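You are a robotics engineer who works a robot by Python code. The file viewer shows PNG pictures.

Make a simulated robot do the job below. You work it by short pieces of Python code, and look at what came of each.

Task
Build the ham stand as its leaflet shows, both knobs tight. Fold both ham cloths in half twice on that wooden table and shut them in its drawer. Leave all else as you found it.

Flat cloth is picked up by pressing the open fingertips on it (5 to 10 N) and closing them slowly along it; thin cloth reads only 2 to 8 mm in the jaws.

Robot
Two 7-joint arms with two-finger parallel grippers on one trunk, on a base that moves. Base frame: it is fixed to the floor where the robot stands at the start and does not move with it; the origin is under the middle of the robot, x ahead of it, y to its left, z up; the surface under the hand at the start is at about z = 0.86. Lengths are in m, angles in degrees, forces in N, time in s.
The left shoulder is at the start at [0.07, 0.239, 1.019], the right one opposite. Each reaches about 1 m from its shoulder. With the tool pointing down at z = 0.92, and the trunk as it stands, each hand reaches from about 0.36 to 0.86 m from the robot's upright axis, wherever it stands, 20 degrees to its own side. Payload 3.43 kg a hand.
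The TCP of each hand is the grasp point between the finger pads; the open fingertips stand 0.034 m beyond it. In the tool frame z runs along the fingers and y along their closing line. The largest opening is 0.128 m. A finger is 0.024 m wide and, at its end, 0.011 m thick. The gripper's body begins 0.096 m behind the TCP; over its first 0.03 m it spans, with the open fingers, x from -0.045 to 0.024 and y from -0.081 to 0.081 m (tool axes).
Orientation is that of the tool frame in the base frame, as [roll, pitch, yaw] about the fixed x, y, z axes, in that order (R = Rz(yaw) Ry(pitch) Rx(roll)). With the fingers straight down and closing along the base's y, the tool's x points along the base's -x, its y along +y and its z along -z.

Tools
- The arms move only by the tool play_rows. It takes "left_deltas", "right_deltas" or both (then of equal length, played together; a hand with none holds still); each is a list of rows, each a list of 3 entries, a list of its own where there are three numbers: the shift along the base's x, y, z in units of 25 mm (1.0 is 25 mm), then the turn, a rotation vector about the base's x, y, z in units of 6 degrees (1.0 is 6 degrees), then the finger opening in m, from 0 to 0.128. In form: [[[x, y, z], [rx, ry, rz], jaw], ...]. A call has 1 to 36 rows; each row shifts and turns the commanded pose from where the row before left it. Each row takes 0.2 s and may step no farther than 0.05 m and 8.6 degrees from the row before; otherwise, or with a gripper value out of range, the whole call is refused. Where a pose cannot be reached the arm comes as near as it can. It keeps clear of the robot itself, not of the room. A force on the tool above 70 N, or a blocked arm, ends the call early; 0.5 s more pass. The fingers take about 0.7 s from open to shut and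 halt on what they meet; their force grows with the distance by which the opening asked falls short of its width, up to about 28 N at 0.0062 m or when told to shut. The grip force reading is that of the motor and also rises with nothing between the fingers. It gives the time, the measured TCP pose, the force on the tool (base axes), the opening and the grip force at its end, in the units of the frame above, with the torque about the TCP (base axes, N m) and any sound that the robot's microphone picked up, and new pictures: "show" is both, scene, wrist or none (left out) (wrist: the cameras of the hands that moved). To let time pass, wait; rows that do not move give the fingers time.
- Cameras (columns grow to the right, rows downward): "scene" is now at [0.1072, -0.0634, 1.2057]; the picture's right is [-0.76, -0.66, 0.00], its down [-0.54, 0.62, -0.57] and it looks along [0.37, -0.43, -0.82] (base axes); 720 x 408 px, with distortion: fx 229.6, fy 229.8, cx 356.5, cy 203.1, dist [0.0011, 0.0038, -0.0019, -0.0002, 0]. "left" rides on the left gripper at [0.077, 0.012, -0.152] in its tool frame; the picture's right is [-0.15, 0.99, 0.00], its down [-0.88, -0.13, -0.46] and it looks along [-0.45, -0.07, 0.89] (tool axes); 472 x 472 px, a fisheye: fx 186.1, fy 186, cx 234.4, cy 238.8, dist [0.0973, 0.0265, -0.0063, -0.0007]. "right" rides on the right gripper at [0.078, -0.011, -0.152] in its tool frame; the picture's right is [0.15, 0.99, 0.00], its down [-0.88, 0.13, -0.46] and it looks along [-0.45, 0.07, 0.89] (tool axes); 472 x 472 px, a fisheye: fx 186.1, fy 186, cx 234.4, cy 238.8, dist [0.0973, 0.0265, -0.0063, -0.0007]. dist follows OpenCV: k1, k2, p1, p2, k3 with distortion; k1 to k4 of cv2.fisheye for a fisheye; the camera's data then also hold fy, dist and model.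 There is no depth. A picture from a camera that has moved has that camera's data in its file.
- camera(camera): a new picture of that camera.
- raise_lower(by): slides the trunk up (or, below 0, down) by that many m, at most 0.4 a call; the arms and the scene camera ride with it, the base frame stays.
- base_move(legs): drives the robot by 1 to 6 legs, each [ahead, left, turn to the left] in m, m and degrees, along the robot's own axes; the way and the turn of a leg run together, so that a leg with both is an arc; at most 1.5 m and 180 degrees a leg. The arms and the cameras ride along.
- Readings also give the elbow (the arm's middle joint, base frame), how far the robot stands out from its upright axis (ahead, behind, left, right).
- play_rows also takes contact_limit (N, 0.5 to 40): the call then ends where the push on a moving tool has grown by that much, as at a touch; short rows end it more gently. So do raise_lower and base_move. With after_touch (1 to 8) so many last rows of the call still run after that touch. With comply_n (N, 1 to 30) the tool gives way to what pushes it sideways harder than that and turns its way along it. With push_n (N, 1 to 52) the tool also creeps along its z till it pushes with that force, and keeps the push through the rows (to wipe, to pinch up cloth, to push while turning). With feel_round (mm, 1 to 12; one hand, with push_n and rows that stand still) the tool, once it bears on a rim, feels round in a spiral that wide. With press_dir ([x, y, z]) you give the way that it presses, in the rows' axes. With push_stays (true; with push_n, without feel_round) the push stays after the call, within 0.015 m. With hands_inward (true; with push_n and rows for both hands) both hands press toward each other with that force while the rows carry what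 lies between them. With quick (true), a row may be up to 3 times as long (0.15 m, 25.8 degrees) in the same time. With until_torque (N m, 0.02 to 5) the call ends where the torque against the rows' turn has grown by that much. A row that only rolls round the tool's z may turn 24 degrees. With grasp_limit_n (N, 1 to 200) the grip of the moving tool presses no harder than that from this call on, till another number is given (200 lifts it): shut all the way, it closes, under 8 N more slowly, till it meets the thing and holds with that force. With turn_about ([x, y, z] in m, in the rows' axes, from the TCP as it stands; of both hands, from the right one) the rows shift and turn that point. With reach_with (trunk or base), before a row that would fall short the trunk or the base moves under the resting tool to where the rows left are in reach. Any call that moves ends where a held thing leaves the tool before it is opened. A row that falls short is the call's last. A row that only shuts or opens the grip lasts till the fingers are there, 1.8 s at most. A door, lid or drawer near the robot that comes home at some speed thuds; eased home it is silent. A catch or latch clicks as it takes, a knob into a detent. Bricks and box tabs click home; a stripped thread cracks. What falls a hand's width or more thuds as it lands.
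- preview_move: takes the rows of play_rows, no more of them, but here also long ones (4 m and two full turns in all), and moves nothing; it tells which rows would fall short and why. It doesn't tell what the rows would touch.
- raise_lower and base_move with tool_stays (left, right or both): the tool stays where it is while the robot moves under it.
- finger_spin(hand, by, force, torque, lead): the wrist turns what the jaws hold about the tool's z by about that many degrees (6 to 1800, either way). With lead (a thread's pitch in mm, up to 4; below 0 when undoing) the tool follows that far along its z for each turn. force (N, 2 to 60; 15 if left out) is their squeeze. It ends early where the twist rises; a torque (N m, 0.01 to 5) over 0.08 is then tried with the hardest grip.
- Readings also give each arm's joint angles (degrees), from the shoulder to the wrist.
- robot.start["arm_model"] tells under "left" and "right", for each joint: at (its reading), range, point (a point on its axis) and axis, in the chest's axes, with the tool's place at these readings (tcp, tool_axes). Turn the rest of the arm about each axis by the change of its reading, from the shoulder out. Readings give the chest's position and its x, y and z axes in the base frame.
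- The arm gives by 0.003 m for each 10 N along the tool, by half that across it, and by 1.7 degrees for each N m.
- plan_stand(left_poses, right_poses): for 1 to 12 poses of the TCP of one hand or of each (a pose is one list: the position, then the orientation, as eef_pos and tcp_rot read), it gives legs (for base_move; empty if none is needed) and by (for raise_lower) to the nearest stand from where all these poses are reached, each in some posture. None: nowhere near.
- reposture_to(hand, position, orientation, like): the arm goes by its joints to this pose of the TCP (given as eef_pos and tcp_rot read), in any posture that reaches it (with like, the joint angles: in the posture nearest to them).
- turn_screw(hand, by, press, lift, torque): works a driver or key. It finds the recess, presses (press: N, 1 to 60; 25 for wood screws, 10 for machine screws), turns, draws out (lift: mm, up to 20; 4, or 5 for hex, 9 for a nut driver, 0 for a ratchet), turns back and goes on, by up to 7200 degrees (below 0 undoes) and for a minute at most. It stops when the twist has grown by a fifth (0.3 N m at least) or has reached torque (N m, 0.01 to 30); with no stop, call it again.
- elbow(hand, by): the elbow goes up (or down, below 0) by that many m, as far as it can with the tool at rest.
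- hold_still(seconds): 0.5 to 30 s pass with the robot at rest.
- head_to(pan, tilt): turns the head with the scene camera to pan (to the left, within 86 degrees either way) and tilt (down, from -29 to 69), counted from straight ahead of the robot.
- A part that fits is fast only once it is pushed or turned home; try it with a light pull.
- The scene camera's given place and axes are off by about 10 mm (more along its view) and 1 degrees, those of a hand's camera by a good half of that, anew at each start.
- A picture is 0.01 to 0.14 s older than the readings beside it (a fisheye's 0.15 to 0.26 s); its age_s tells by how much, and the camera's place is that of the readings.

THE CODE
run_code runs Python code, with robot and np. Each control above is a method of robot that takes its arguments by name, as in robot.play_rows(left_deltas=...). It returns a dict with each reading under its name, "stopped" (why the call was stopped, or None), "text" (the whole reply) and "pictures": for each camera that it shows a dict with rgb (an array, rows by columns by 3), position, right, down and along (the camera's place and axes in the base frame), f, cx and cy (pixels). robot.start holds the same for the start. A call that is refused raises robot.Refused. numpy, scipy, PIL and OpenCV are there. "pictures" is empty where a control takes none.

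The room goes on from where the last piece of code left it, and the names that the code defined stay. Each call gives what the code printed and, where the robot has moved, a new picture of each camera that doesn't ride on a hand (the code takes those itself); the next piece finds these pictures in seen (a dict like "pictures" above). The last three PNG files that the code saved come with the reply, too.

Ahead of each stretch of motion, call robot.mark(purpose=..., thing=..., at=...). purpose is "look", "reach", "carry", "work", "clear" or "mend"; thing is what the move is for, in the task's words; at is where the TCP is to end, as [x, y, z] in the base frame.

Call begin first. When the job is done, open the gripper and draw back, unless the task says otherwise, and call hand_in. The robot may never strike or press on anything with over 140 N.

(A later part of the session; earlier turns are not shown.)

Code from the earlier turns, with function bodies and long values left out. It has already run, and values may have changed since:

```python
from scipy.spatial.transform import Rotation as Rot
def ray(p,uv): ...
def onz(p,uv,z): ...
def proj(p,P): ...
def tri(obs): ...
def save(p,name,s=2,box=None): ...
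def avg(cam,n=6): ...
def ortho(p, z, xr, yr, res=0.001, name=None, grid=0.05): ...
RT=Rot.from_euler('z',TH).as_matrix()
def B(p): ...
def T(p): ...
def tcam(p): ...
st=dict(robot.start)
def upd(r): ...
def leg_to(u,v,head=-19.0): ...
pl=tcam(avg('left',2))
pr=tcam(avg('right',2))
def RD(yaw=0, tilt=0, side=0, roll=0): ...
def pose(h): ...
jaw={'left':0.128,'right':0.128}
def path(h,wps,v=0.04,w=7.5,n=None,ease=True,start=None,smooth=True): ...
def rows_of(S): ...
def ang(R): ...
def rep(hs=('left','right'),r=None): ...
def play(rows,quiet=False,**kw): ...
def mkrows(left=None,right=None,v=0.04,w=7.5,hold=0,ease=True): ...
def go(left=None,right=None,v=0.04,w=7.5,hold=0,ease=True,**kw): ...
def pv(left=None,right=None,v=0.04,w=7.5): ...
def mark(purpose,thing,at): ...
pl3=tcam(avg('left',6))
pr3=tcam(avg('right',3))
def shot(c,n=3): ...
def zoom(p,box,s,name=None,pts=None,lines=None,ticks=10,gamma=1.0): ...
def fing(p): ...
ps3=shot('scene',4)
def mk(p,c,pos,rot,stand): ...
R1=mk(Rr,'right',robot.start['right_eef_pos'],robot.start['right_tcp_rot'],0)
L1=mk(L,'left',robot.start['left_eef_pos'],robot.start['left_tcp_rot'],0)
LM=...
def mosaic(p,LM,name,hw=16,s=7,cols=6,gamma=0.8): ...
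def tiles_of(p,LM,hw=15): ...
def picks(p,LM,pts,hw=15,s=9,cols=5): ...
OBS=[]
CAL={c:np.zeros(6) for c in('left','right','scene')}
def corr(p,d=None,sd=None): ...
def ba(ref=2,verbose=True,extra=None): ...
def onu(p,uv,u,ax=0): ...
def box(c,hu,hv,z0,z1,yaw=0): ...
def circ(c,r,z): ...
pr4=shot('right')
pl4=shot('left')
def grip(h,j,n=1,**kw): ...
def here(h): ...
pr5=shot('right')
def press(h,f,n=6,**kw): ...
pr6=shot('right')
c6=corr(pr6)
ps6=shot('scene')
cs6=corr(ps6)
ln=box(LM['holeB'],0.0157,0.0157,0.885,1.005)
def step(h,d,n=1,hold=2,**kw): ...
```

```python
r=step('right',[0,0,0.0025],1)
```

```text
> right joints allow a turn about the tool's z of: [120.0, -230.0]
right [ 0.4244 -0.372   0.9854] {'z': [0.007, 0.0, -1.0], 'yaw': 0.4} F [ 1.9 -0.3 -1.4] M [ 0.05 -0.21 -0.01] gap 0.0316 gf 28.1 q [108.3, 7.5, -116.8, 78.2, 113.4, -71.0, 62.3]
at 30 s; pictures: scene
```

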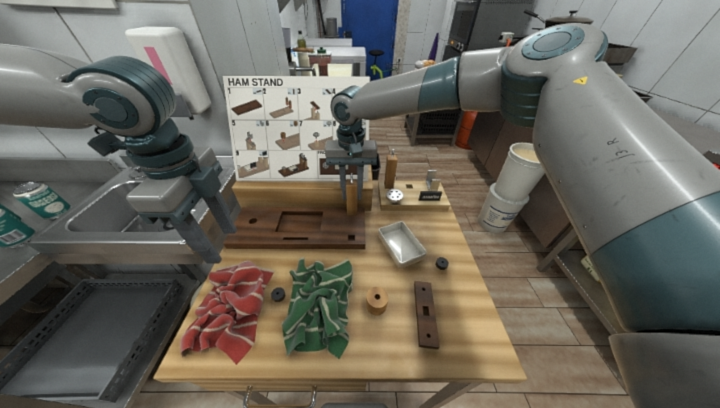

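```python
mark('work','post',[0.4248,-0.3725,0.983])
r=step('right',[0,0,0.024],3,hold=0)
print(r['text'])
ps7=shot('scene'); pr7=shot('right')
zoom(corr(ps7),(325,170,385,245),12,'b.png',gamma=0.6)
pl7=shot('left'); zoom(pl7,(310,230,390,310),10,'a.png',gamma=0.6);
```

```text
> right joints allow a turn about the tool's z of: [130.0, -230.0]
right [ 0.4242 -0.3724  1.0099] {'z': [-0.0, 0.0, -1.0], 'yaw': 0.5} F [ 0.   0.  -1.2] M [ 0.02 -0.02  0.  ] gap 0.0316 gf 28.3 q [109.6, 7.8, -115.3, 77.4, 114.7, -73.5, 61.4]
time: 30.8
left_eef_pos: [0.4385, -0.2089, 1.0804]
left_tcp_rot: [-179.8, 0.0, 70.8]
left_force: [-0.1, -0.4, -0.2]
left_moment: [0.06, -0.04, 0.0]
left_finger_gap: 0.0591
left_finger_force: 0.0
left_joint angles: [128.1, 53.7, -113.1, 136.1, 111.3, -80.8, -14.1]
left_elbow: [0.432, 0.127, 1.361]
right_eef_pos: [0.5999, -0.5222, 1.0099]
right_tcp_rot: [180.0, 0.0, 161.5]
right_force: [0.0, 0.0, -1.2]
right_moment: [0.01, -0.02, 0.0]
right_finger_gap: 0.0316
right_finger_force: 28.3
right_joint angles: [109.6, 7.8, -115.3, 77.4, 114.7, -73.5, 61.4]
right_elbow: [0.335, -0.723, 1.33]
right joints allow a turn about the tool's z of: [130.0, -230.0]
trunk travel left (down, up): [-0.68, 0.26]
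robot x, y, heading: [-0.0322, -0.3153, -18.6]
stands out: [0.72, 0.3, 0.65, 0.35]
chest position: [-0.0262, -0.3143, 1.1995]
chest axes: [[0.9464, -0.3228, -0.0043], [0.3228, 0.9465, -0.0013], [0.0045, -0.0002, 1.0]]
head pan, tilt: [0.0, 41.9]
at 31 s; pictures: scene, b.png, a.png
```

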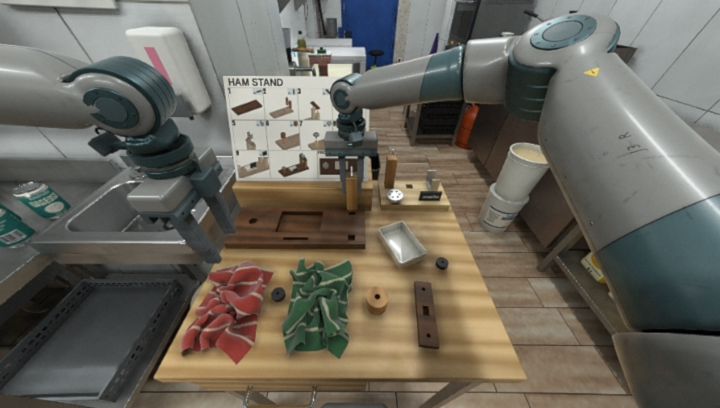

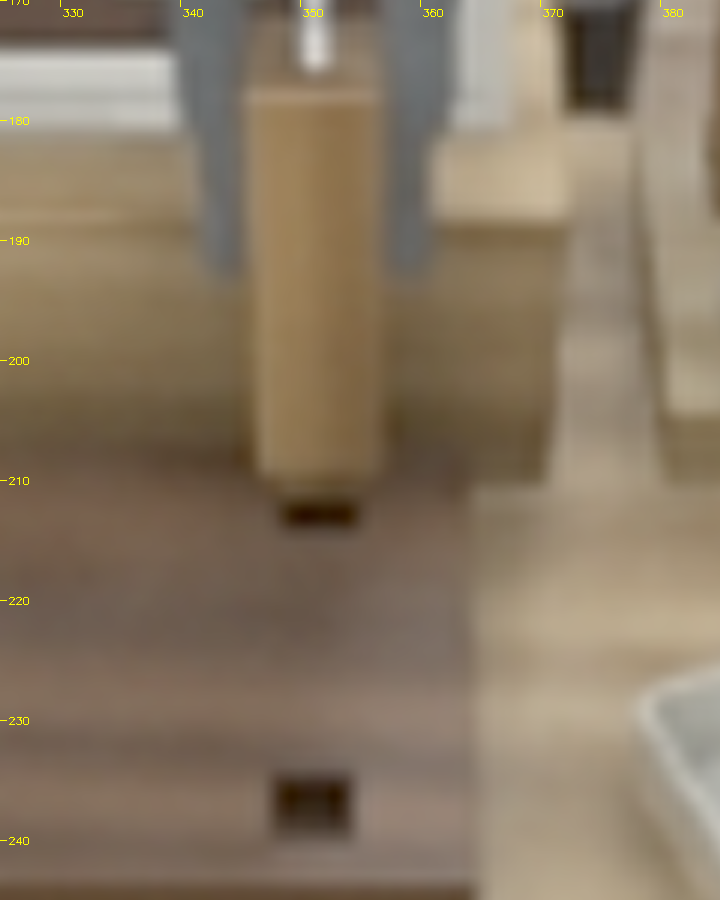

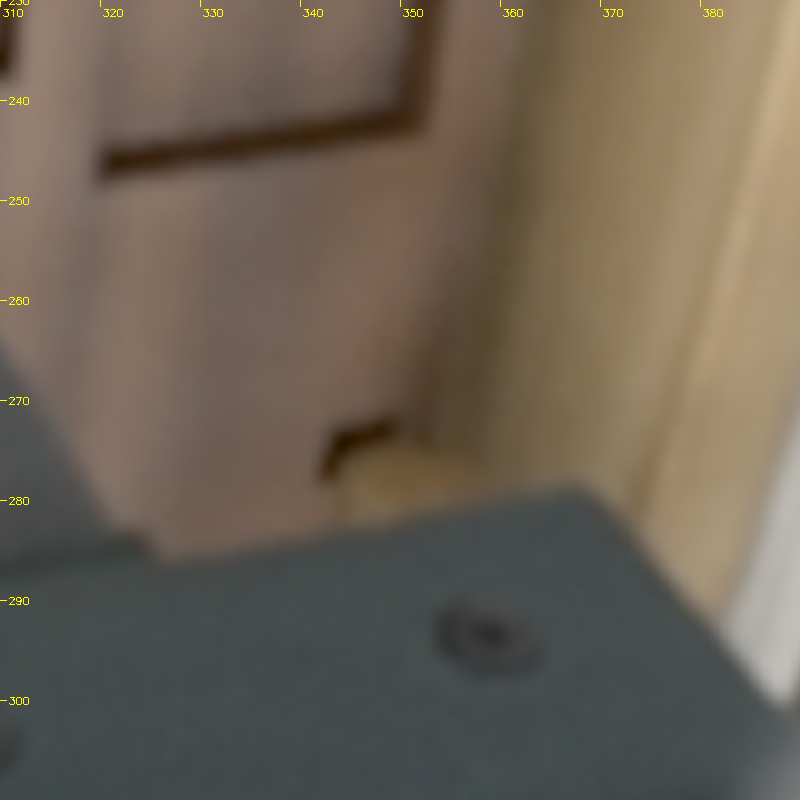

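```python
r=go(right=[([0.4246,-0.3724,0.9835],RD(yaw=0.1))],v=0.005,contact_limit=8)
r=press('right',40,7)
print([l for l in r['text'].split('\n') if 'sound' in l or 'click' in l], r.keys())
pr8=shot('right'); c8=corr(pr8)
zoom(c8,(190,150,290,290),8,'a.png',lines=ln,gamma=0.7);
```

```text
> right joints allow a turn about the tool's z of: [120.0, -230.0]
right [ 0.4251 -0.3723  0.984 ] {'z': [-0.002, -0.002, -1.0], 'yaw': -0.1} F [-0.1 -0.3  0.1] M [ 0.01 -0.05  0.01] gap 0.0316 gf 28.5 q [108.0, 7.3, -117.1, 77.5, 113.8, -71.1, 62.2]
  > right joints allow a turn about the tool's z of: [120.0, -230.0]
right [ 0.425  -0.3716  0.9638] {'z': [0.005, -0.0, -1.0], 'yaw': -0.1} F [-0.5 -2.1 21.5] M [-0.06 -0.05  0.04] gap 0.0319 gf 27.7 q [106.0, 7.1, -117.4, 77.3, 112.0, -69.8, 62.7]
[] dict_keys(['stopped', 'text', 'time', 'left_eef_pos', 'left_tcp_rot', 'left_force', 'left_mean force', 'left_moment', 'left_finger_gap', 'left_finger_force', 'left_joint angles', 'left_elbow', 'right_eef_pos', 'right_tcp_rot', 'right_force', 'right_mean force', 'right_moment', 'right_finger_gap', 'right_finger_force', 'right_joint angles', 'right_elbow', "right joints allow a turn about the tool's z of", 'trunk travel left (down, up)', 'robot x, y, heading', 'stands out', 'chest position', 'chest axes', 'head pan, tilt', 'pictures'])
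at 34 s; pictures: scene, a.png
```

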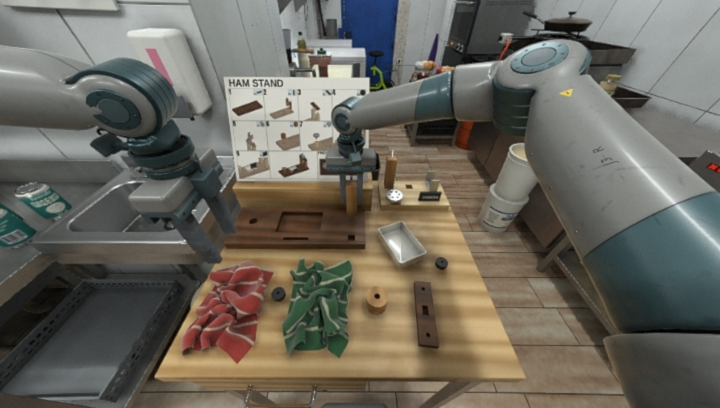

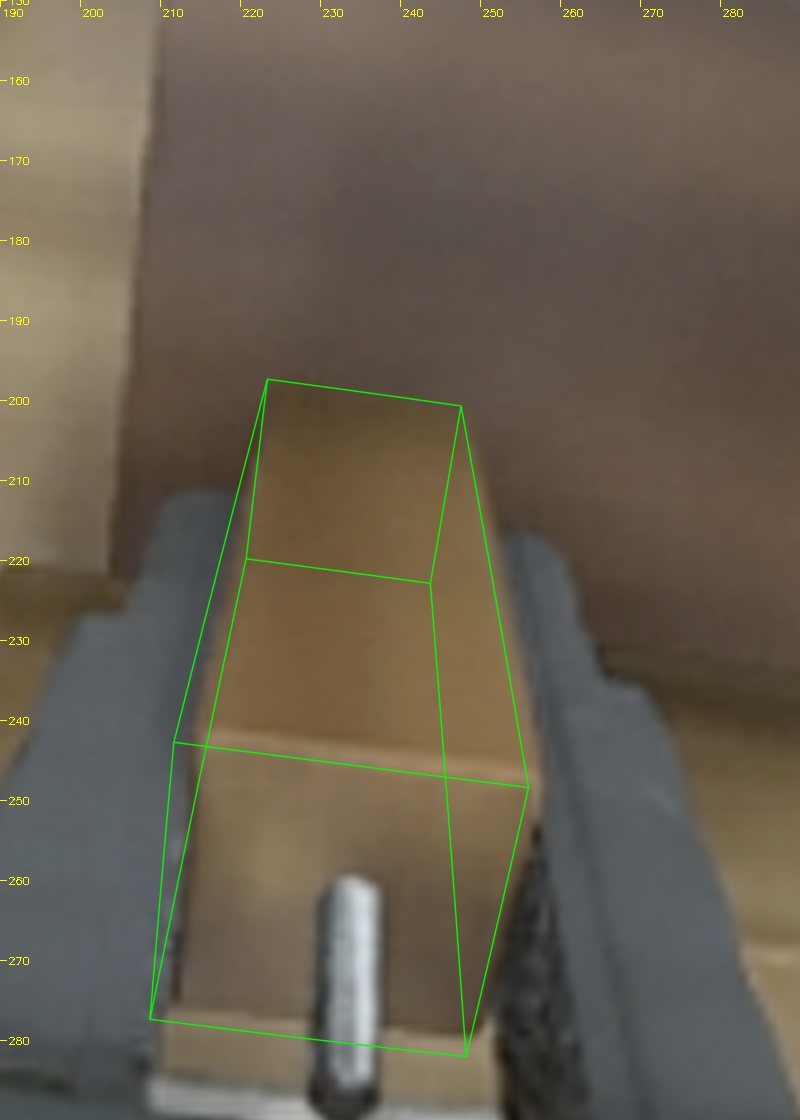

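```python
r=step('right',[0,0,0.009],2,hold=2)
f=st['right_force'][2]
r=step('right',[0,0,max(0.002,(f+4.5)*0.00042)],1,hold=2)
```

```text
> right joints allow a turn about the tool's z of: [120.0, -230.0]
right [ 0.4251 -0.3715  0.9638] {'z': [0.003, -0.0, -1.0], 'yaw': -0.1} F [ 0.4 -0.7  2.9] M [ 0.07 -0.25  0.  ] gap 0.0316 gf 27.6 q [106.1, 7.3, -117.1, 77.7, 111.9, -70.0, 63.0]
  > right joints allow a turn about the tool's z of: [120.0, -230.0]
right [ 0.425  -0.3715  0.9641] {'z': [0.003, -0.002, -1.0], 'yaw': -0.1} F [ 1.4  0.  -1.5] M [ 0.03 -0.27  0.  ] gap 0.0316 gf 28.3 q [106.2, 7.3, -117.1, 77.9, 111.8, -70.0, 63.2]
at 36 s; pictures: scene
```

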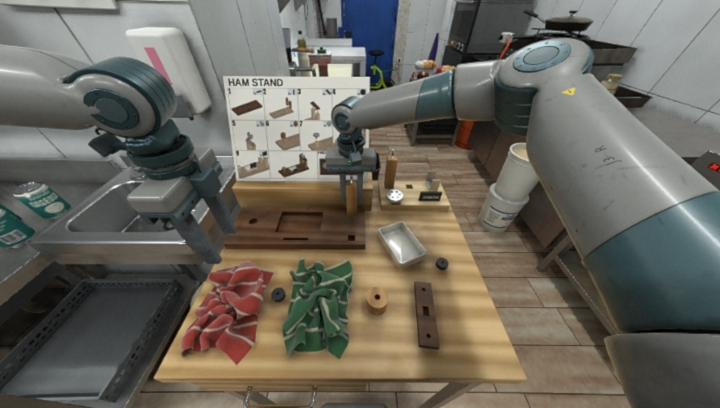

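```python
print(tri([(corr(pr3),(305.3,200.5)),(corr(ps3),(367.5,181))]), tri([(corr(ps3),(369,76)),(corr(pl3),(472-1-(40+1222/4),472-1-(150+115/4)))]))
mark('clear','post',[0.425,-0.372,1.085])
r=play({'right':[[[0,0,-0.08],[0,0,0],0.0],[[0,0,0],[0,0,0],0.054]]},quiet=True)
mark('reach','second post',[0.5584,-0.504,0.985])
P1=[0.5585,-0.504]
r=go(right=[([0.425,-0.372,1.085],RD()),([0.44,-0.50,1.095],RD(yaw=60)),([0.50,-0.515,1.095],RD(yaw=90)),([*P1,1.085],RD(yaw=90))])
pr9=shot('right'); pr9['stand']=2; c9=corr(pr9)
ln=box(P1,0.0157,0.0157,0.886,1.006)+box(LM['holeB'],0.0157,0.0157,0.884,1.004)
zoom(c9,(100,100,400,310),4,'a.png',lines=ln,gamma=0.8);
```

```text
(array([ 0.4889, -0.4231,  0.9606]), [0.0018, 0.0018]) (array([ 0.6244, -0.4253,  1.2258]), [0.002, 0.002])
  > right joints allow a turn about the tool's z of: [240.0, -110.0]
right [ 0.5597 -0.504   1.0851] {'z': [0.0, -0.003, -1.0], 'yaw': 90.1} F [-0.4  0.1  0.3] M [-0.03 -0.07  0.01] gap 0.0535 gf 0.0 q [103.3, 7.8, -102.5, 38.9, 106.2, -93.7, -59.9]
at 41 s; pictures: scene, a.png
```

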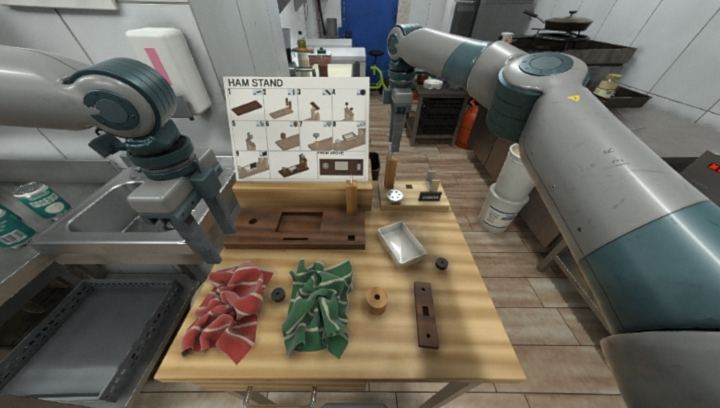

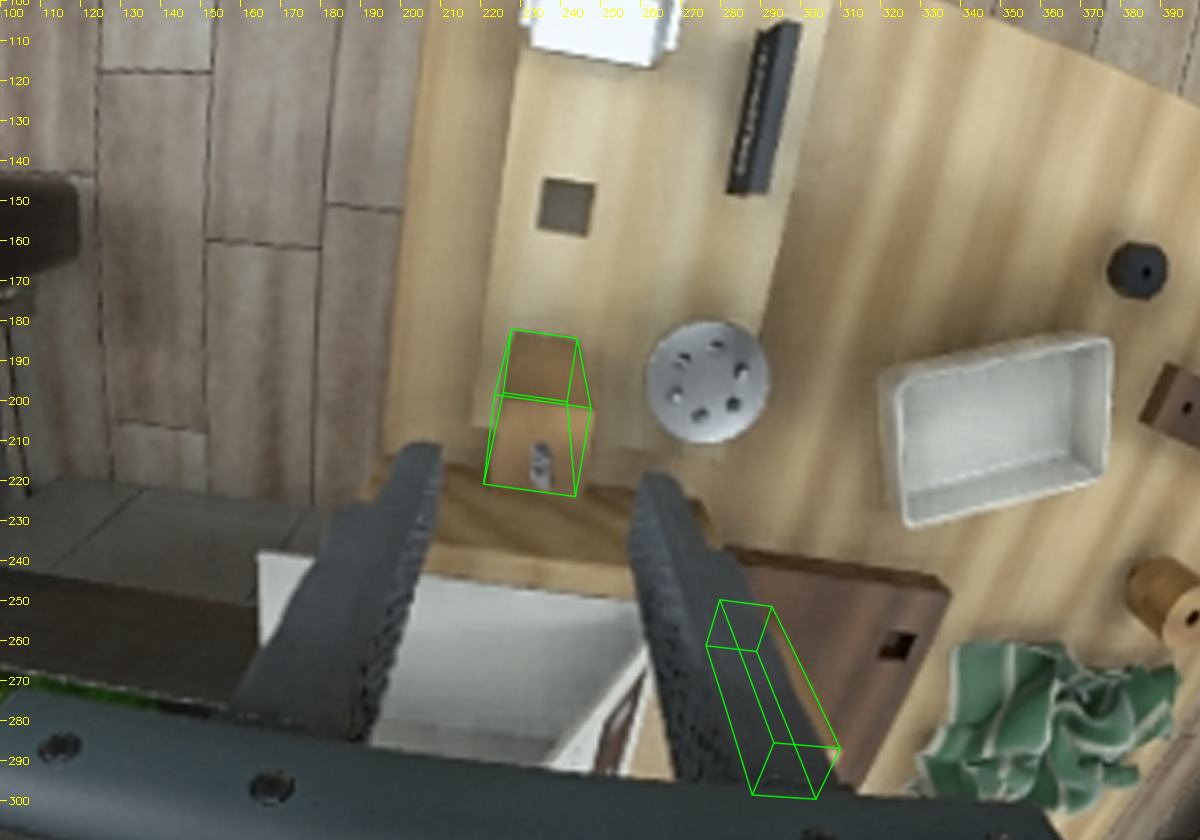

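```python
r=go(right=[([0.5585,-0.504,0.988],RD(yaw=90))],quiet=True)
grip('right',0.0); z0=here('right')[2]; g0=here('right')
mark('carry','second post',[0.3205,-0.3725,0.987])
r=go(right=[(g0+[0,0,0.022],)],v=0.012,ease=False,quiet=True)
r=go(right=[([0.556,-0.505,1.06],RD(yaw=90)),([0.40,-0.495,1.06],),([0.322,-0.42,1.045],),([0.3205,-0.3727,1.03],),([0.3205,-0.3727,1.018],)])
pr10=shot('right'); pr10['stand']=2; c10=corr(pr10); ps10=shot('scene'); cs10=corr(ps10)
tp=here('right'); dz=tp[2]-z0
ln=box(tp,0.0157,0.0157,0.886+dz,1.006+dz)+box(LM['holeF'],0.0105,0.0105,0.884,0.884)+box(LM['holeB'],0.0157,0.0157,0.884,1.004)
zoom(c10,(100,150,290,300),6,'a.png',lines=ln,gamma=0.7)
zoom(cs10,(325,160,385,255),10,'b.png',lines=ln,gamma=0.7);
```

```text
> right joints allow a turn about the tool's z of: [230.0, -110.0]
right [ 0.5584 -0.5043  0.9871] {'z': [-0.0, 0.002, -1.0], 'yaw': 90.0} F [ 0.1 -0.1 -0.1] M [0.01 0.03 0.01] gap 0.0314 gf 28.0 q [97.3, 10.3, -105.5, 45.2, 105.1, -84.9, -56.5]
  > right joints allow a turn about the tool's z of: [210.0, -160.0]
right [ 0.3199 -0.3733  1.0177] {'z': [-0.0, 0.002, -1.0], 'yaw': 90.0} F [-0.4  0.1 -0.7] M [-0.02 -0.08  0.02] gap 0.0316 gf 27.8 q [107.7, 14.7, -104.9, 100.0, 105.3, -77.1, -8.4]
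at 46 s; pictures: scene, a.png, b.png
```

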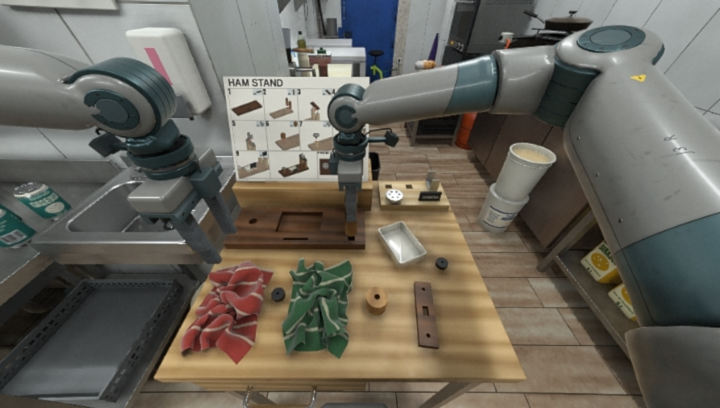

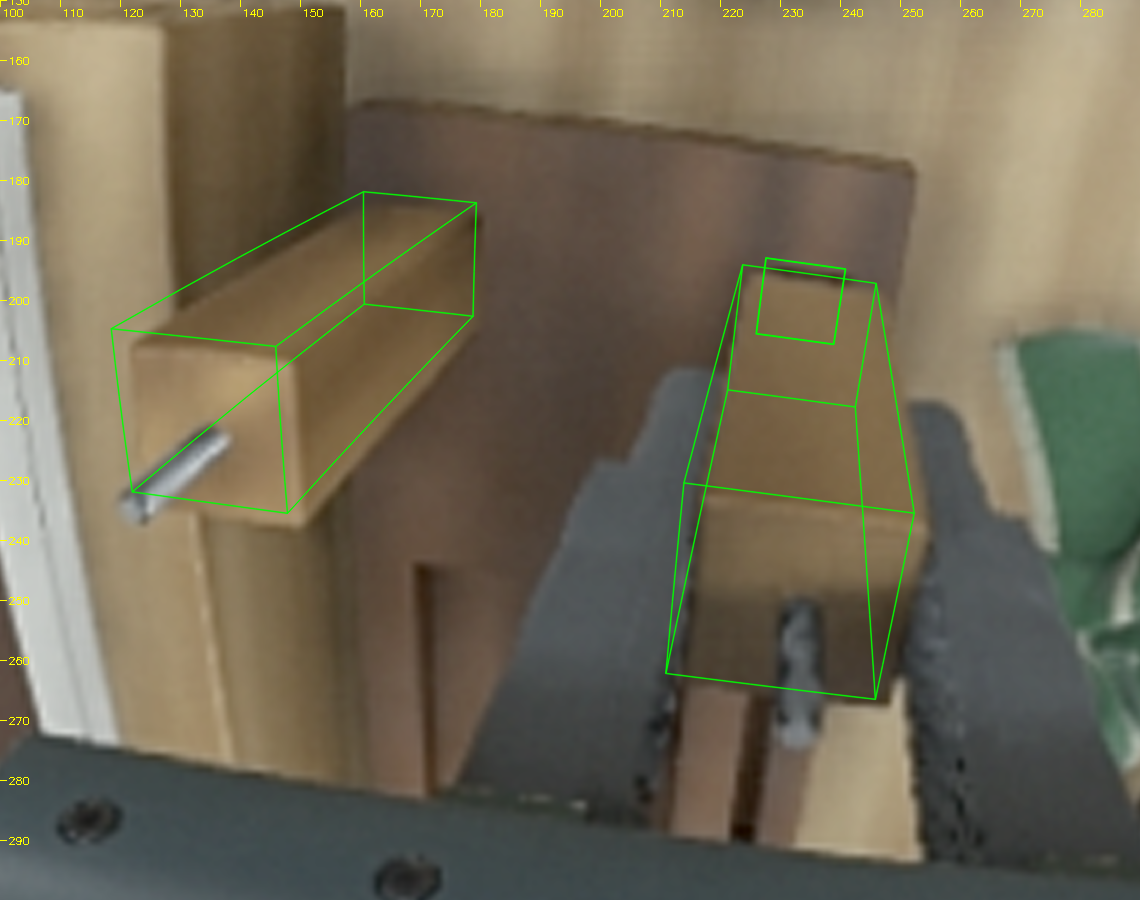

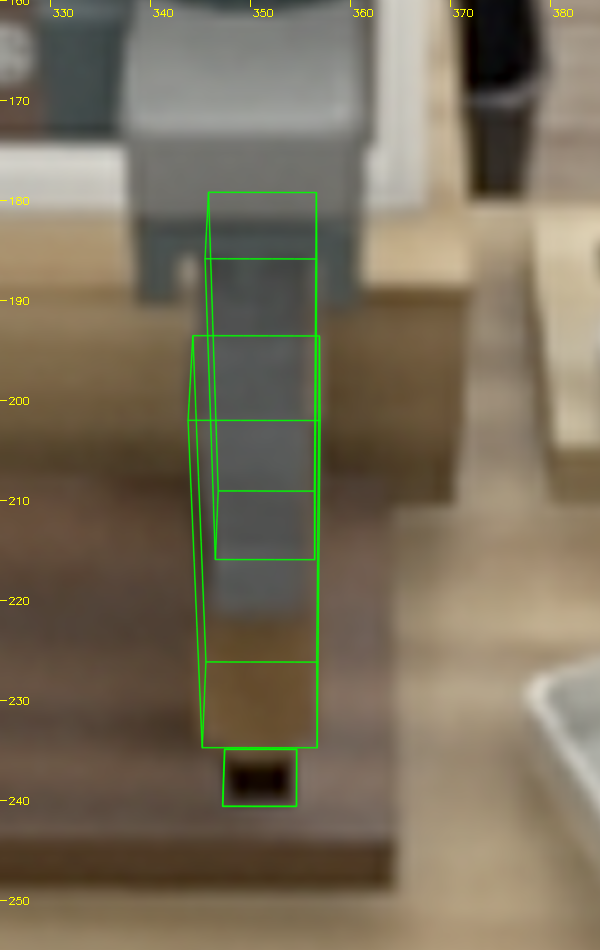

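```python
def rel(p):
    M=np.array([p['right'],p['down'],p['along']]).T
    return p['tR'].T@(p['position']-p['tp'])*1000, Rot.from_matrix(p['tR'].T@M).as_euler('xyz',degrees=True)
for p in(R1,pr,pr3,pr4,pr5,pr6,pr7,pr8,pr9,pr10): print(rel(p))
r=robot.camera(camera='right'); print(r.keys()); print(r['text']); print(T(r['pictures']['right']['position']),pr10['position'])
```

```text
(array([  78.9   ,  -12.4345, -152.1219]), array([-27.0668,  -0.0098,  81.538 ]))
(array([  78.3423,  -12.883 , -152.1227]), array([-27.0124,   0.0492,  81.5794]))
(array([  78.2372,  -12.8559, -152.1056]), array([-27.032,   0.043,  81.564]))
(array([  78.4262,  -12.7784, -152.0225]), array([-27.0738,  -0.0303,  81.561 ]))
(array([  78.4978,  -12.948 , -152.0228]), array([-27.0535,  -0.0072,  81.4973]))
(array([  78.2215,  -12.8453, -152.1724]), array([-27.0106,  -0.0516,  81.482 ]))
(array([  78.3783,  -12.833 , -152.1   ]), array([-27.0073,  -0.0066,  81.5674]))
(array([  78.3057,  -12.9989, -152.1121]), array([-27.0218,   0.0312,  81.5072]))
(array([  78.7443,  -10.8177, -152.1261]), array([-27.0887,   0.0674,  81.5164]))
(array([  78.8803,  -10.6473, -152.0379]), array([-27.1072,   0.0523,  81.552 ]))
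dict_keys(['stopped', 'text', 'taken', 'pictures'])
taken
[ 0.3305 -0.4524  1.1696] [ 0.3305 -0.4524  1.1696]
at 46 s; pictures: none, as the robot has not moved
```

```python
def woff(ps):
    A=[];b=[]
    for p in ps: A.append(np.c_[p['tR'],np.eye(3)]); b.append(p['position']-p['tp'])
    A=np.vstack(A);b=np.concatenate(b)
    A=np.vstack([A,[[0,0,0,0,0,0.02]]]); b=np.r_[b,0]
    x=np.linalg.lstsq(A,b,rcond=None)[0]; print(x*1000,np.abs(A@x-b).max()*1000); return x[3:]
WO={'right':woff([R1,pr,pr3,pr4,pr5,pr6,pr7,pr8,pr9,pr10]),'left':woff([L1,pl,pl3,pl4,pl7]),'scene':np.zeros(3)}
def corr(p,d=None,sd=None):
    if p.get('raw') is not None: p=p['raw']
    d=CAL[p['cam']] if d is None else d
    q=dict(p); q['raw']=p
    M=np.array([p['right'],p['down'],p['along']]).T
    U,_,Vt=np.linalg.svd(M); M=U@Vt
    M2=M@Rot.from_rotvec(d[3:]).as_matrix(); c=p['position']-WO[p['cam']]+M@d[:3]
    if sd is not None:
        Z=Rot.from_euler('z',sd[2]).as_matrix(); c0=np.array([0.2,-0.4,0]); M2=Z@M2; c=Z@(c-c0)+c0+[sd[0],sd[1],0]
    q['position']=c; q['right'],q['down'],q['along']=M2.T
    return q
LMs=dict(LM)
mosaic(corr(pr9),LMs,'a.png',hw=15,s=9,cols=5); mosaic(corr(pr10),LMs,'b.png',hw=15,s=9,cols=5); mosaic(corr(pl4),LMs,'c.png',hw=15,s=9,cols=5)
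m9,m10,m4=corr(pr9),corr(pr10),corr(pl4)
```

```text
[  77.5133  -11.5656 -150.7071   -0.8509   -1.307     1.3859] 0.17653799264792658
[  77.4928   11.4972 -152.3831    0.2317   -0.3487   -0.9796] 0.2622773510699075
at 46 s; pictures: a.png, b.png, c.png
```

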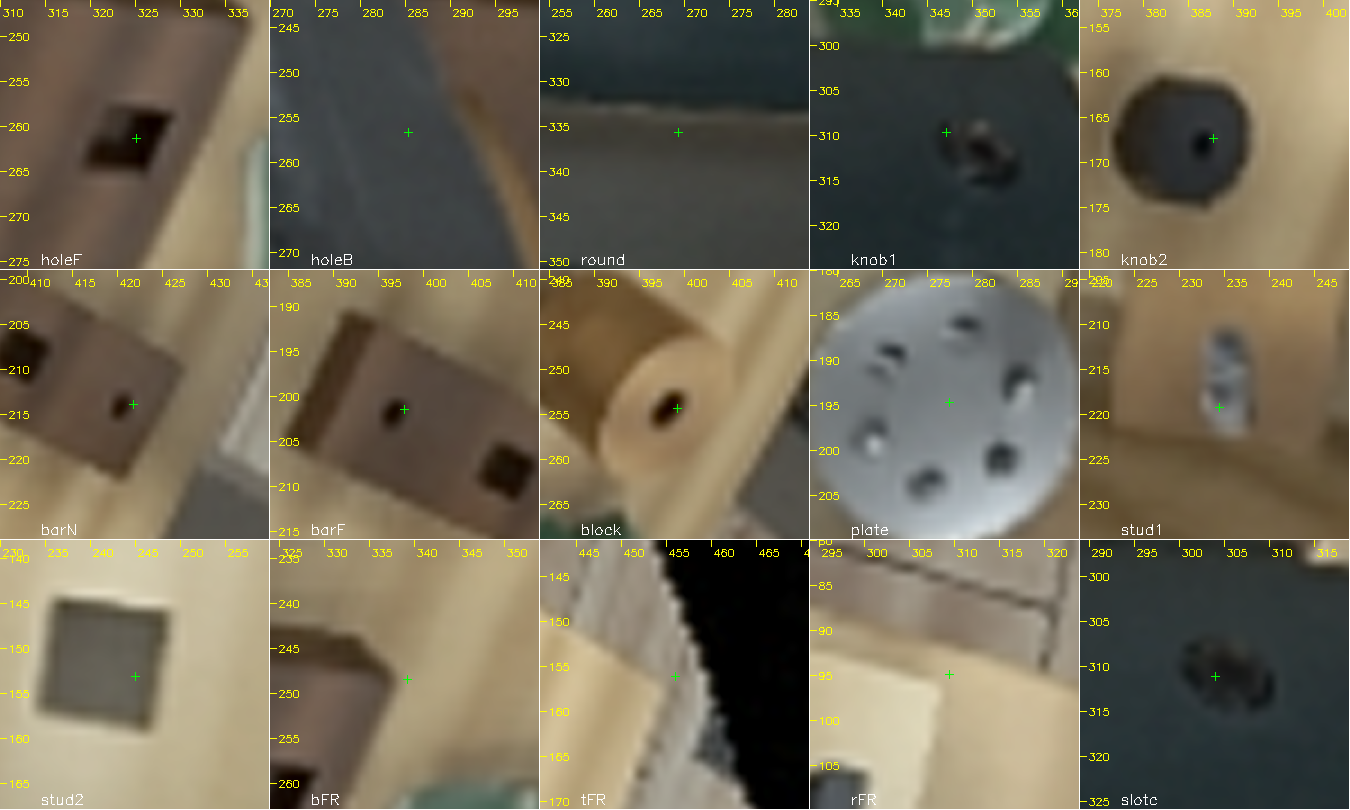

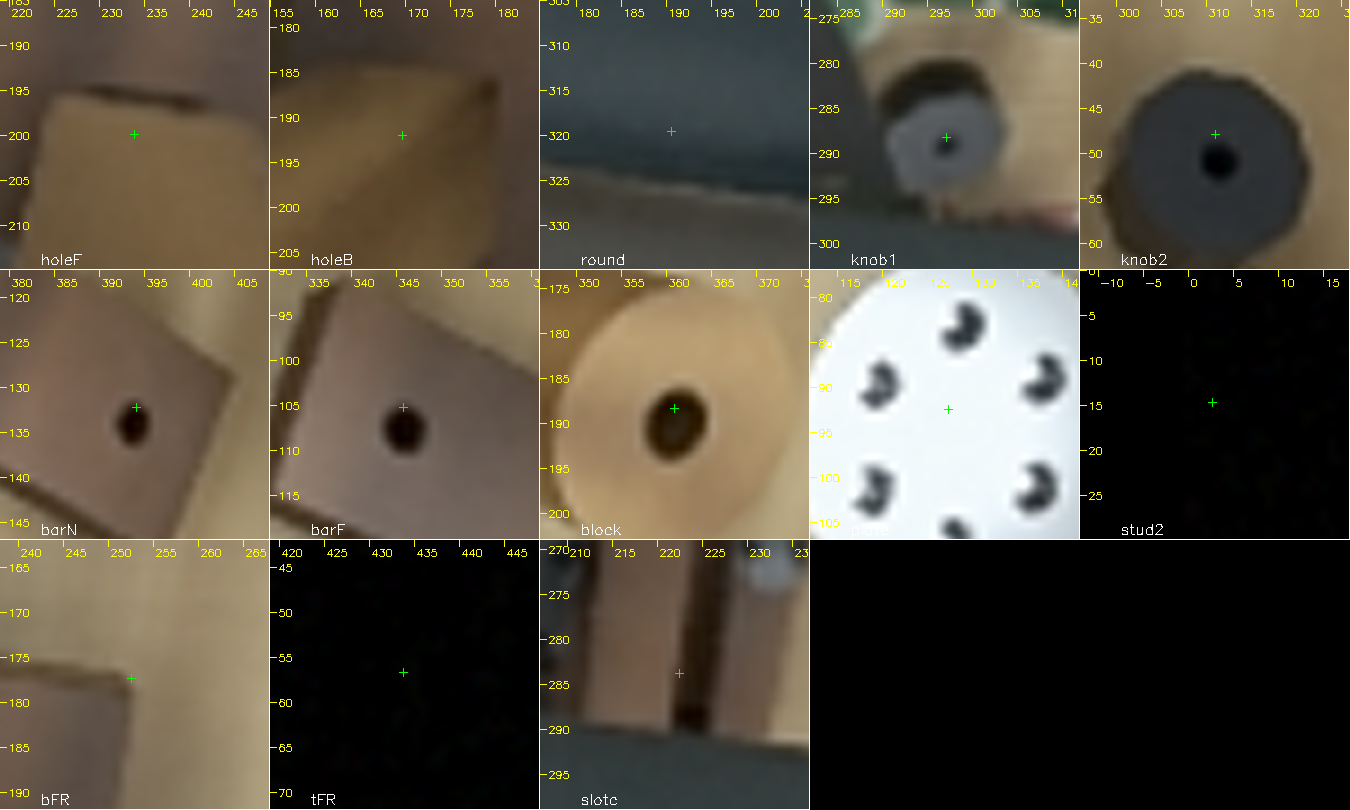

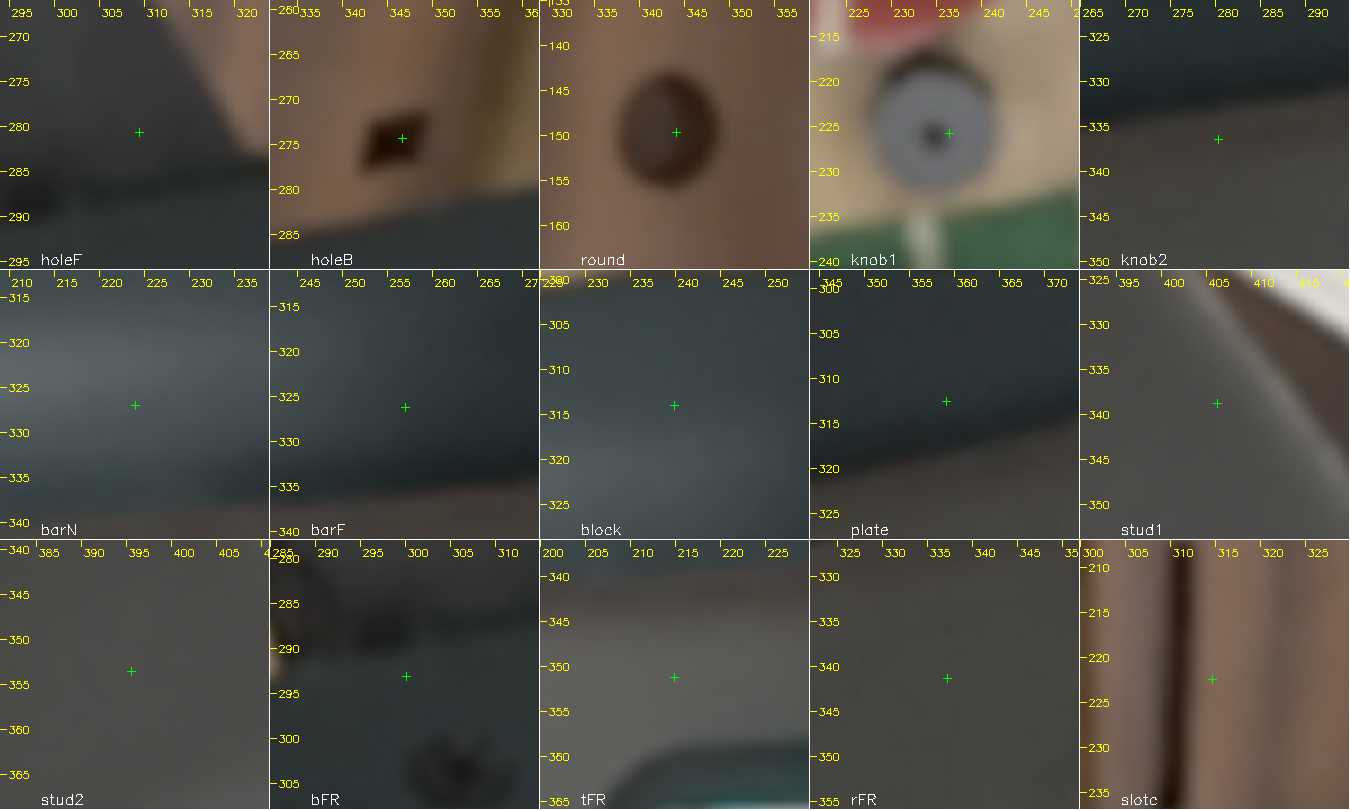

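```python
WO['right'][2]=-0.0003
OBS.append((pr9,picks(m9,LMs,[(128,140),(1202,145),(121,407),(393,413),(667,409),(1226,413),(395,680),(663,680),(939,685)])))
OBS[-1][1]['plate']=(277.0,195.4)
OBS.append((pr10,picks(m10,LMs,[(946,145),(1219,161),(133,424),(405,429),(676,424),(132,684)])))
OBS.append((pl4,picks(m4,LMs,[(394,143),(667,129),(935,136)])))
OBS.append((pr4,{'plate':(295.9,162.0),'stud1':(326.5,277.0),'stud2':(234.0,268.4)}))
SD=ba()
c10=corr(pr10)
ln=box(tp,0.0157,0.0157,0.886+dz,1.006+dz)+box(LM['holeF'],0.0105,0.0105,0.884,0.884)+box(LM['holeB'],0.0157,0.0157,0.884,1.004)
zoom(c10,(100,150,290,300),6,'a.png',lines=ln,gamma=0.7);
```

```text
right 2 rms 0.20 {}
left 1 rms 0.20 {}
right 0 rms 0.17 {}
scene 2 rms 0.15 {}
right 1 rms 0.38 {'round': [-0.8, -0.3], 'bFR': [0.8, -0.3]}
scene 1 rms 0.16 {}
left 2 rms 0.78 {'stud1': [-1.0, -1.0]}
right 2 rms 0.30 {}
right 2 rms 0.35 {}
left 2 rms 0.25 {}
right 2 rms 0.18 {}
fin [[0.3, -0.2], [0.3, -0.7], [-0.2, -0.4], [-1.0, -0.3]]
fin [[0.1, 0.1], [0.2, 0.2], [-0.5, -0.0], [-1.1, 0.0]]
fin [[0.4, -0.2], [0.8, 0.1], [-1.6, 0.4], [-1.7, 0.6]]
left [-2.5693 -3.824  -4.7076] [-0.2203 -0.03    0.1361]
right [ 2.7129 -0.9731 -4.1163] [-0.4606 -0.697   0.0703]
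scene [ 6.1876 11.0393 -6.7631] [-0.2077  0.269   0.113 ]
{0: array([ 0.0001, -0.0003, -0.0007]), 1: array([-0.0001, -0.0004,  0.0017])}
bFR [ 0.2971 -0.4115  0.8856] [0.5 0.5 1. ]
barF [ 0.1712 -0.5502  0.8712] [0.5 0.5 0.9]
barN [ 0.0679 -0.5384  0.8712] [0.6 0.6 0.9]
block [ 0.1321 -0.4318  0.9138] [0.5 0.5 1.1]
holeB [ 0.4231 -0.372   0.8859] [0.7 0.6 1. ]
holeF [ 0.3197 -0.3717  0.8858] [0.6 0.5 1. ]
knob1 [ 0.1572 -0.1989  0.8778] [0.6 0.6 0.9]
knob2 [ 0.2443 -0.6153  0.8776] [0.5 0.6 0.9]
plate [ 0.4831 -0.5134  0.9096] [0.4 0.4 1.3]
rFR [ 0.458  -0.6983  0.8857] [0.6 0.7 1.2]
round [ 0.3836 -0.0673  0.8859] [0.7 0.7 1. ]
stud1 [ 0.5585 -0.5034  1.0348] [0.4 0.4 0.9]
stud2 [ 0.5588 -0.5782  1.0349] [0.6 0.4 0.9]
tFR [-0.0027 -0.7157  0.8539] [0.8 0.8 1.3]
at 46 s; pictures: a.png
```

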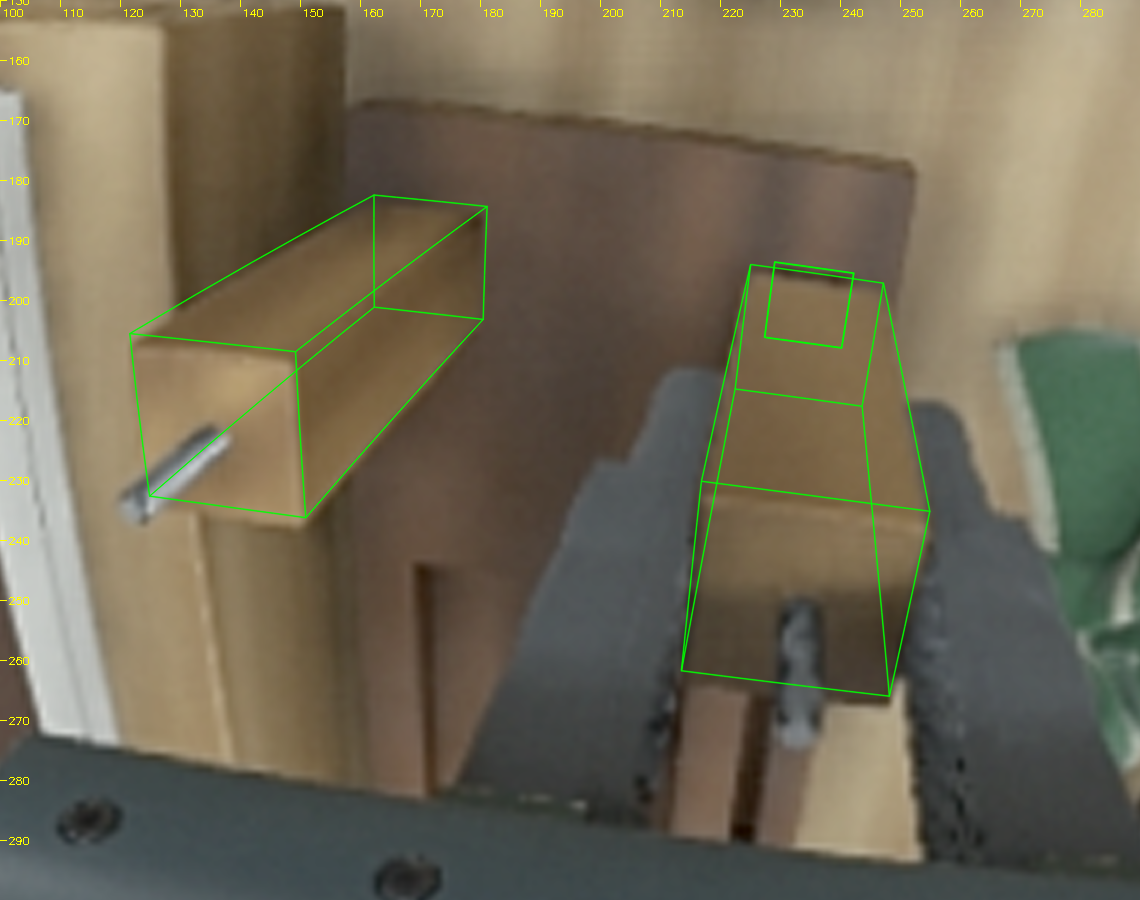

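```python
mark('work','second post',[0.32,-0.3722,0.985])
r=go(right=[([0.320,-0.3722,1.008],RD(yaw=90)),([0.320,-0.3722,0.981],)],v=0.005,contact_limit=8)
```

```text
> right joints allow a turn about the tool's z of: [200.0, -160.0]
right [ 0.3193 -0.3721  0.9845] {'z': [0.002, 0.002, -1.0], 'yaw': 90.0} F [-0.7 -1.2  6.3] M [-0.03 -0.03  0.  ] gap 0.0316 gf 28.0 q [104.8, 14.3, -106.3, 100.4, 102.1, -75.2, -7.3]
at 49 s; pictures: scene
```

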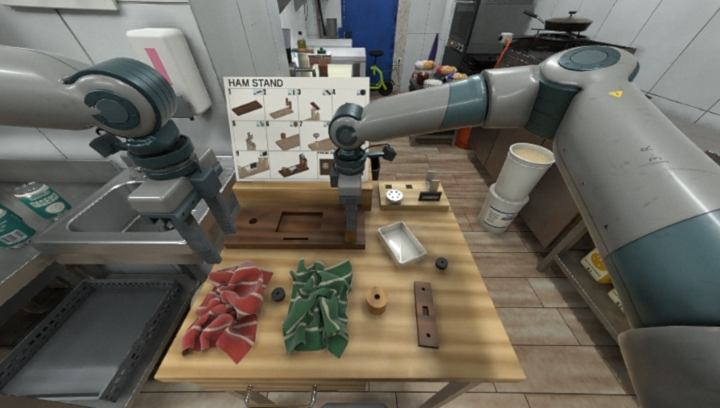

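```python
mark('work','second post',[0.32,-0.371,1.038])
play({'right':[[[0,0,0.1],[0,0,0],0.04]]},quiet=True)
r=go(right=[([0.3198,-0.371,1.046],RD(yaw=90),0.04)],quiet=True)
r=go(right=[([0.3198,-0.371,1.044],RD(yaw=90),0.013)],quiet=True)
r=go(right=[([0.3198,-0.371,1.034],RD(yaw=90),0.013)],v=0.004,contact_limit=6)
r=press('right',48,6)
```

```text
STOPPED: stopped in row 4 (right hand): the force on the tool changed by as much as was asked; the commanded pose now lies on the row's line, as far along as the tool got
  > right joints allow a turn about the tool's z of: [210.0, -160.0]
  > stopped in row 4 (right hand): the force on the tool changed by as much as was asked; the commanded pose now lies on the row's line, as far along as the tool got
right [ 0.32   -0.3708  1.0427] {'z': [-0.002, -0.0, -1.0], 'yaw': 90.0} F [-0.2 -0.1  0.4] M [-0.01 -0.03 -0.01] gap 0.0126 gf 0.0 q [109.2, 14.6, -103.0, 99.0, 107.2, -79.5, -9.1]
  > right joints allow a turn about the tool's z of: [210.0, -160.0]
right [ 0.3196 -0.371   1.0426] {'z': [0.003, 0.002, -1.0], 'yaw': 90.0} F [-1.1 -4.4 48. ] M [-0.21  0.19  0.  ] gap 0.0126 gf 0.1 q [108.6, 14.5, -102.8, 98.4, 106.7, -79.7, -9.4]
at 54 s; pictures: scene
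```

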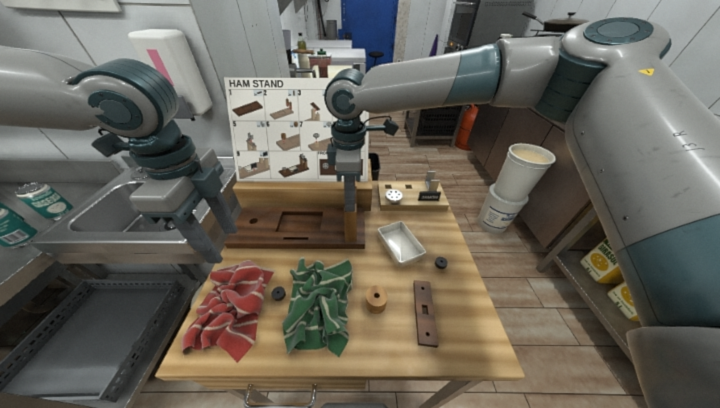

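```python
r=step('right',[0,0,0.0215],2,hold=2)
r=grip('right',0.0)
r=step('right',[0,0,0.003],1,hold=2)
```

```text
> right joints allow a turn about the tool's z of: [210.0, -160.0]
right [ 0.3205 -0.3705  1.0428] {'z': [-0.003, -0.002, -1.0], 'yaw': 90.0} F [-0.8 -0.3  1.9] M [-0.08  0.02  0.  ] gap 0.0126 gf 0.2 q [108.7, 14.6, -102.3, 98.8, 106.9, -80.2, -9.1]
  > right joints allow a turn about the tool's z of: [210.0, -160.0]
right [ 0.3203 -0.3706  1.0428] {'z': [-0.005, -0.002, -1.0], 'yaw': 90.0} F [-0.4 -0.   2.1] M [0.03 0.   0.01] gap 0.0045 gf 28.2 q [108.6, 14.6, -102.3, 98.7, 107.0, -80.3, -9.1]
  > right joints allow a turn about the tool's z of: [210.0, -160.0]
right [ 0.3202 -0.3707  1.0446] {'z': [-0.003, -0.002, -1.0], 'yaw': 90.0} F [ 0.2  0.1 -0.8] M [-0.01  0.04  0.  ] gap 0.0045 gf 28.4 q [108.8, 14.6, -102.2, 98.8, 107.1, -80.4, -9.0]
at 56 s; pictures: scene
```

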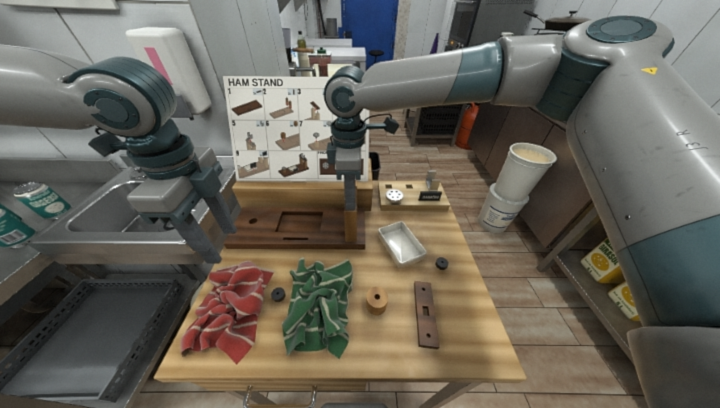

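```python
r=step('right',[0,0,-0.0035],1,hold=1)
mark('clear','second post',[0.32,-0.371,1.085])
play({'right':[[[0,0,0.06],[0,0,0],0.02]]},quiet=True)
bc=(LM['barN']+LM['barF'])/2; d=LM['barF']-LM['barN']; byaw=np.degrees(np.arctan2(d[1],d[0])); print(bc,byaw,np.linalg.norm(d))
mark('reach','cross bar',[bc[0],bc[1],0.892])
r=go(right=[([0.32,-0.371,1.085],RD(yaw=90),0.03),([0.24,-0.46,1.07],RD(yaw=50),0.06),([bc[0],bc[1],0.96],RD(yaw=byaw),0.066)])
pr11=shot('right'); pr11['stand']=2; c11=corr(pr11)
ln=box(bc,0.072,0.02,0.871,0.871,byaw)+circ(LM['barN'],0.004,0.871)+circ(LM['barF'],0.004,0.871)
zoom(c11,(150,110,330,300),5,'a.png',lines=ln,gamma=0.7)
ps11=shot('scene'); cs11=corr(ps11)
ln=box([0.3203,-0.371],0.0157,0.0157,0.886,1.006)+box([0.4231,-0.3715],0.0157,0.0157,0.886,1.006)
zoom(cs11,(325,160,385,255),10,'b.png',lines=ln,gamma=0.7);
```

```text
> right joints allow a turn about the tool's z of: [210.0, -160.0]
right [ 0.3202 -0.3706  1.0428] {'z': [-0.002, -0.002, -1.0], 'yaw': 90.0} F [-0.2 -0.1  1.6] M [-0.06 -0.03  0.01] gap 0.0045 gf 28.1 q [108.6, 14.6, -102.3, 98.8, 106.8, -80.3, -8.9]
[ 0.1196 -0.5443  0.8712] -6.531344940226342 0.10396628662631212
  > right hand out of reach, approached as far as the arm can: row 14 (row 14: joint 4 at its end (1 is at the shoulder); short by 0.006 m and 1.0 degrees)
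  > right joints allow a turn about the tool's z of: [60.0, -270.0]
right [ 0.1309 -0.5367  0.9694] {'z': [-0.005, -0.003, -1.0], 'yaw': -1.9} F [-0.2 -0.1  0.4] M [ 0.02 -0.03  0.01] gap 0.0664 gf 0.1 q [116.2, 34.8, -119.4, 144.3, 92.1, -65.1, 105.5]
at 61 s; pictures: scene, a.png, b.png
```

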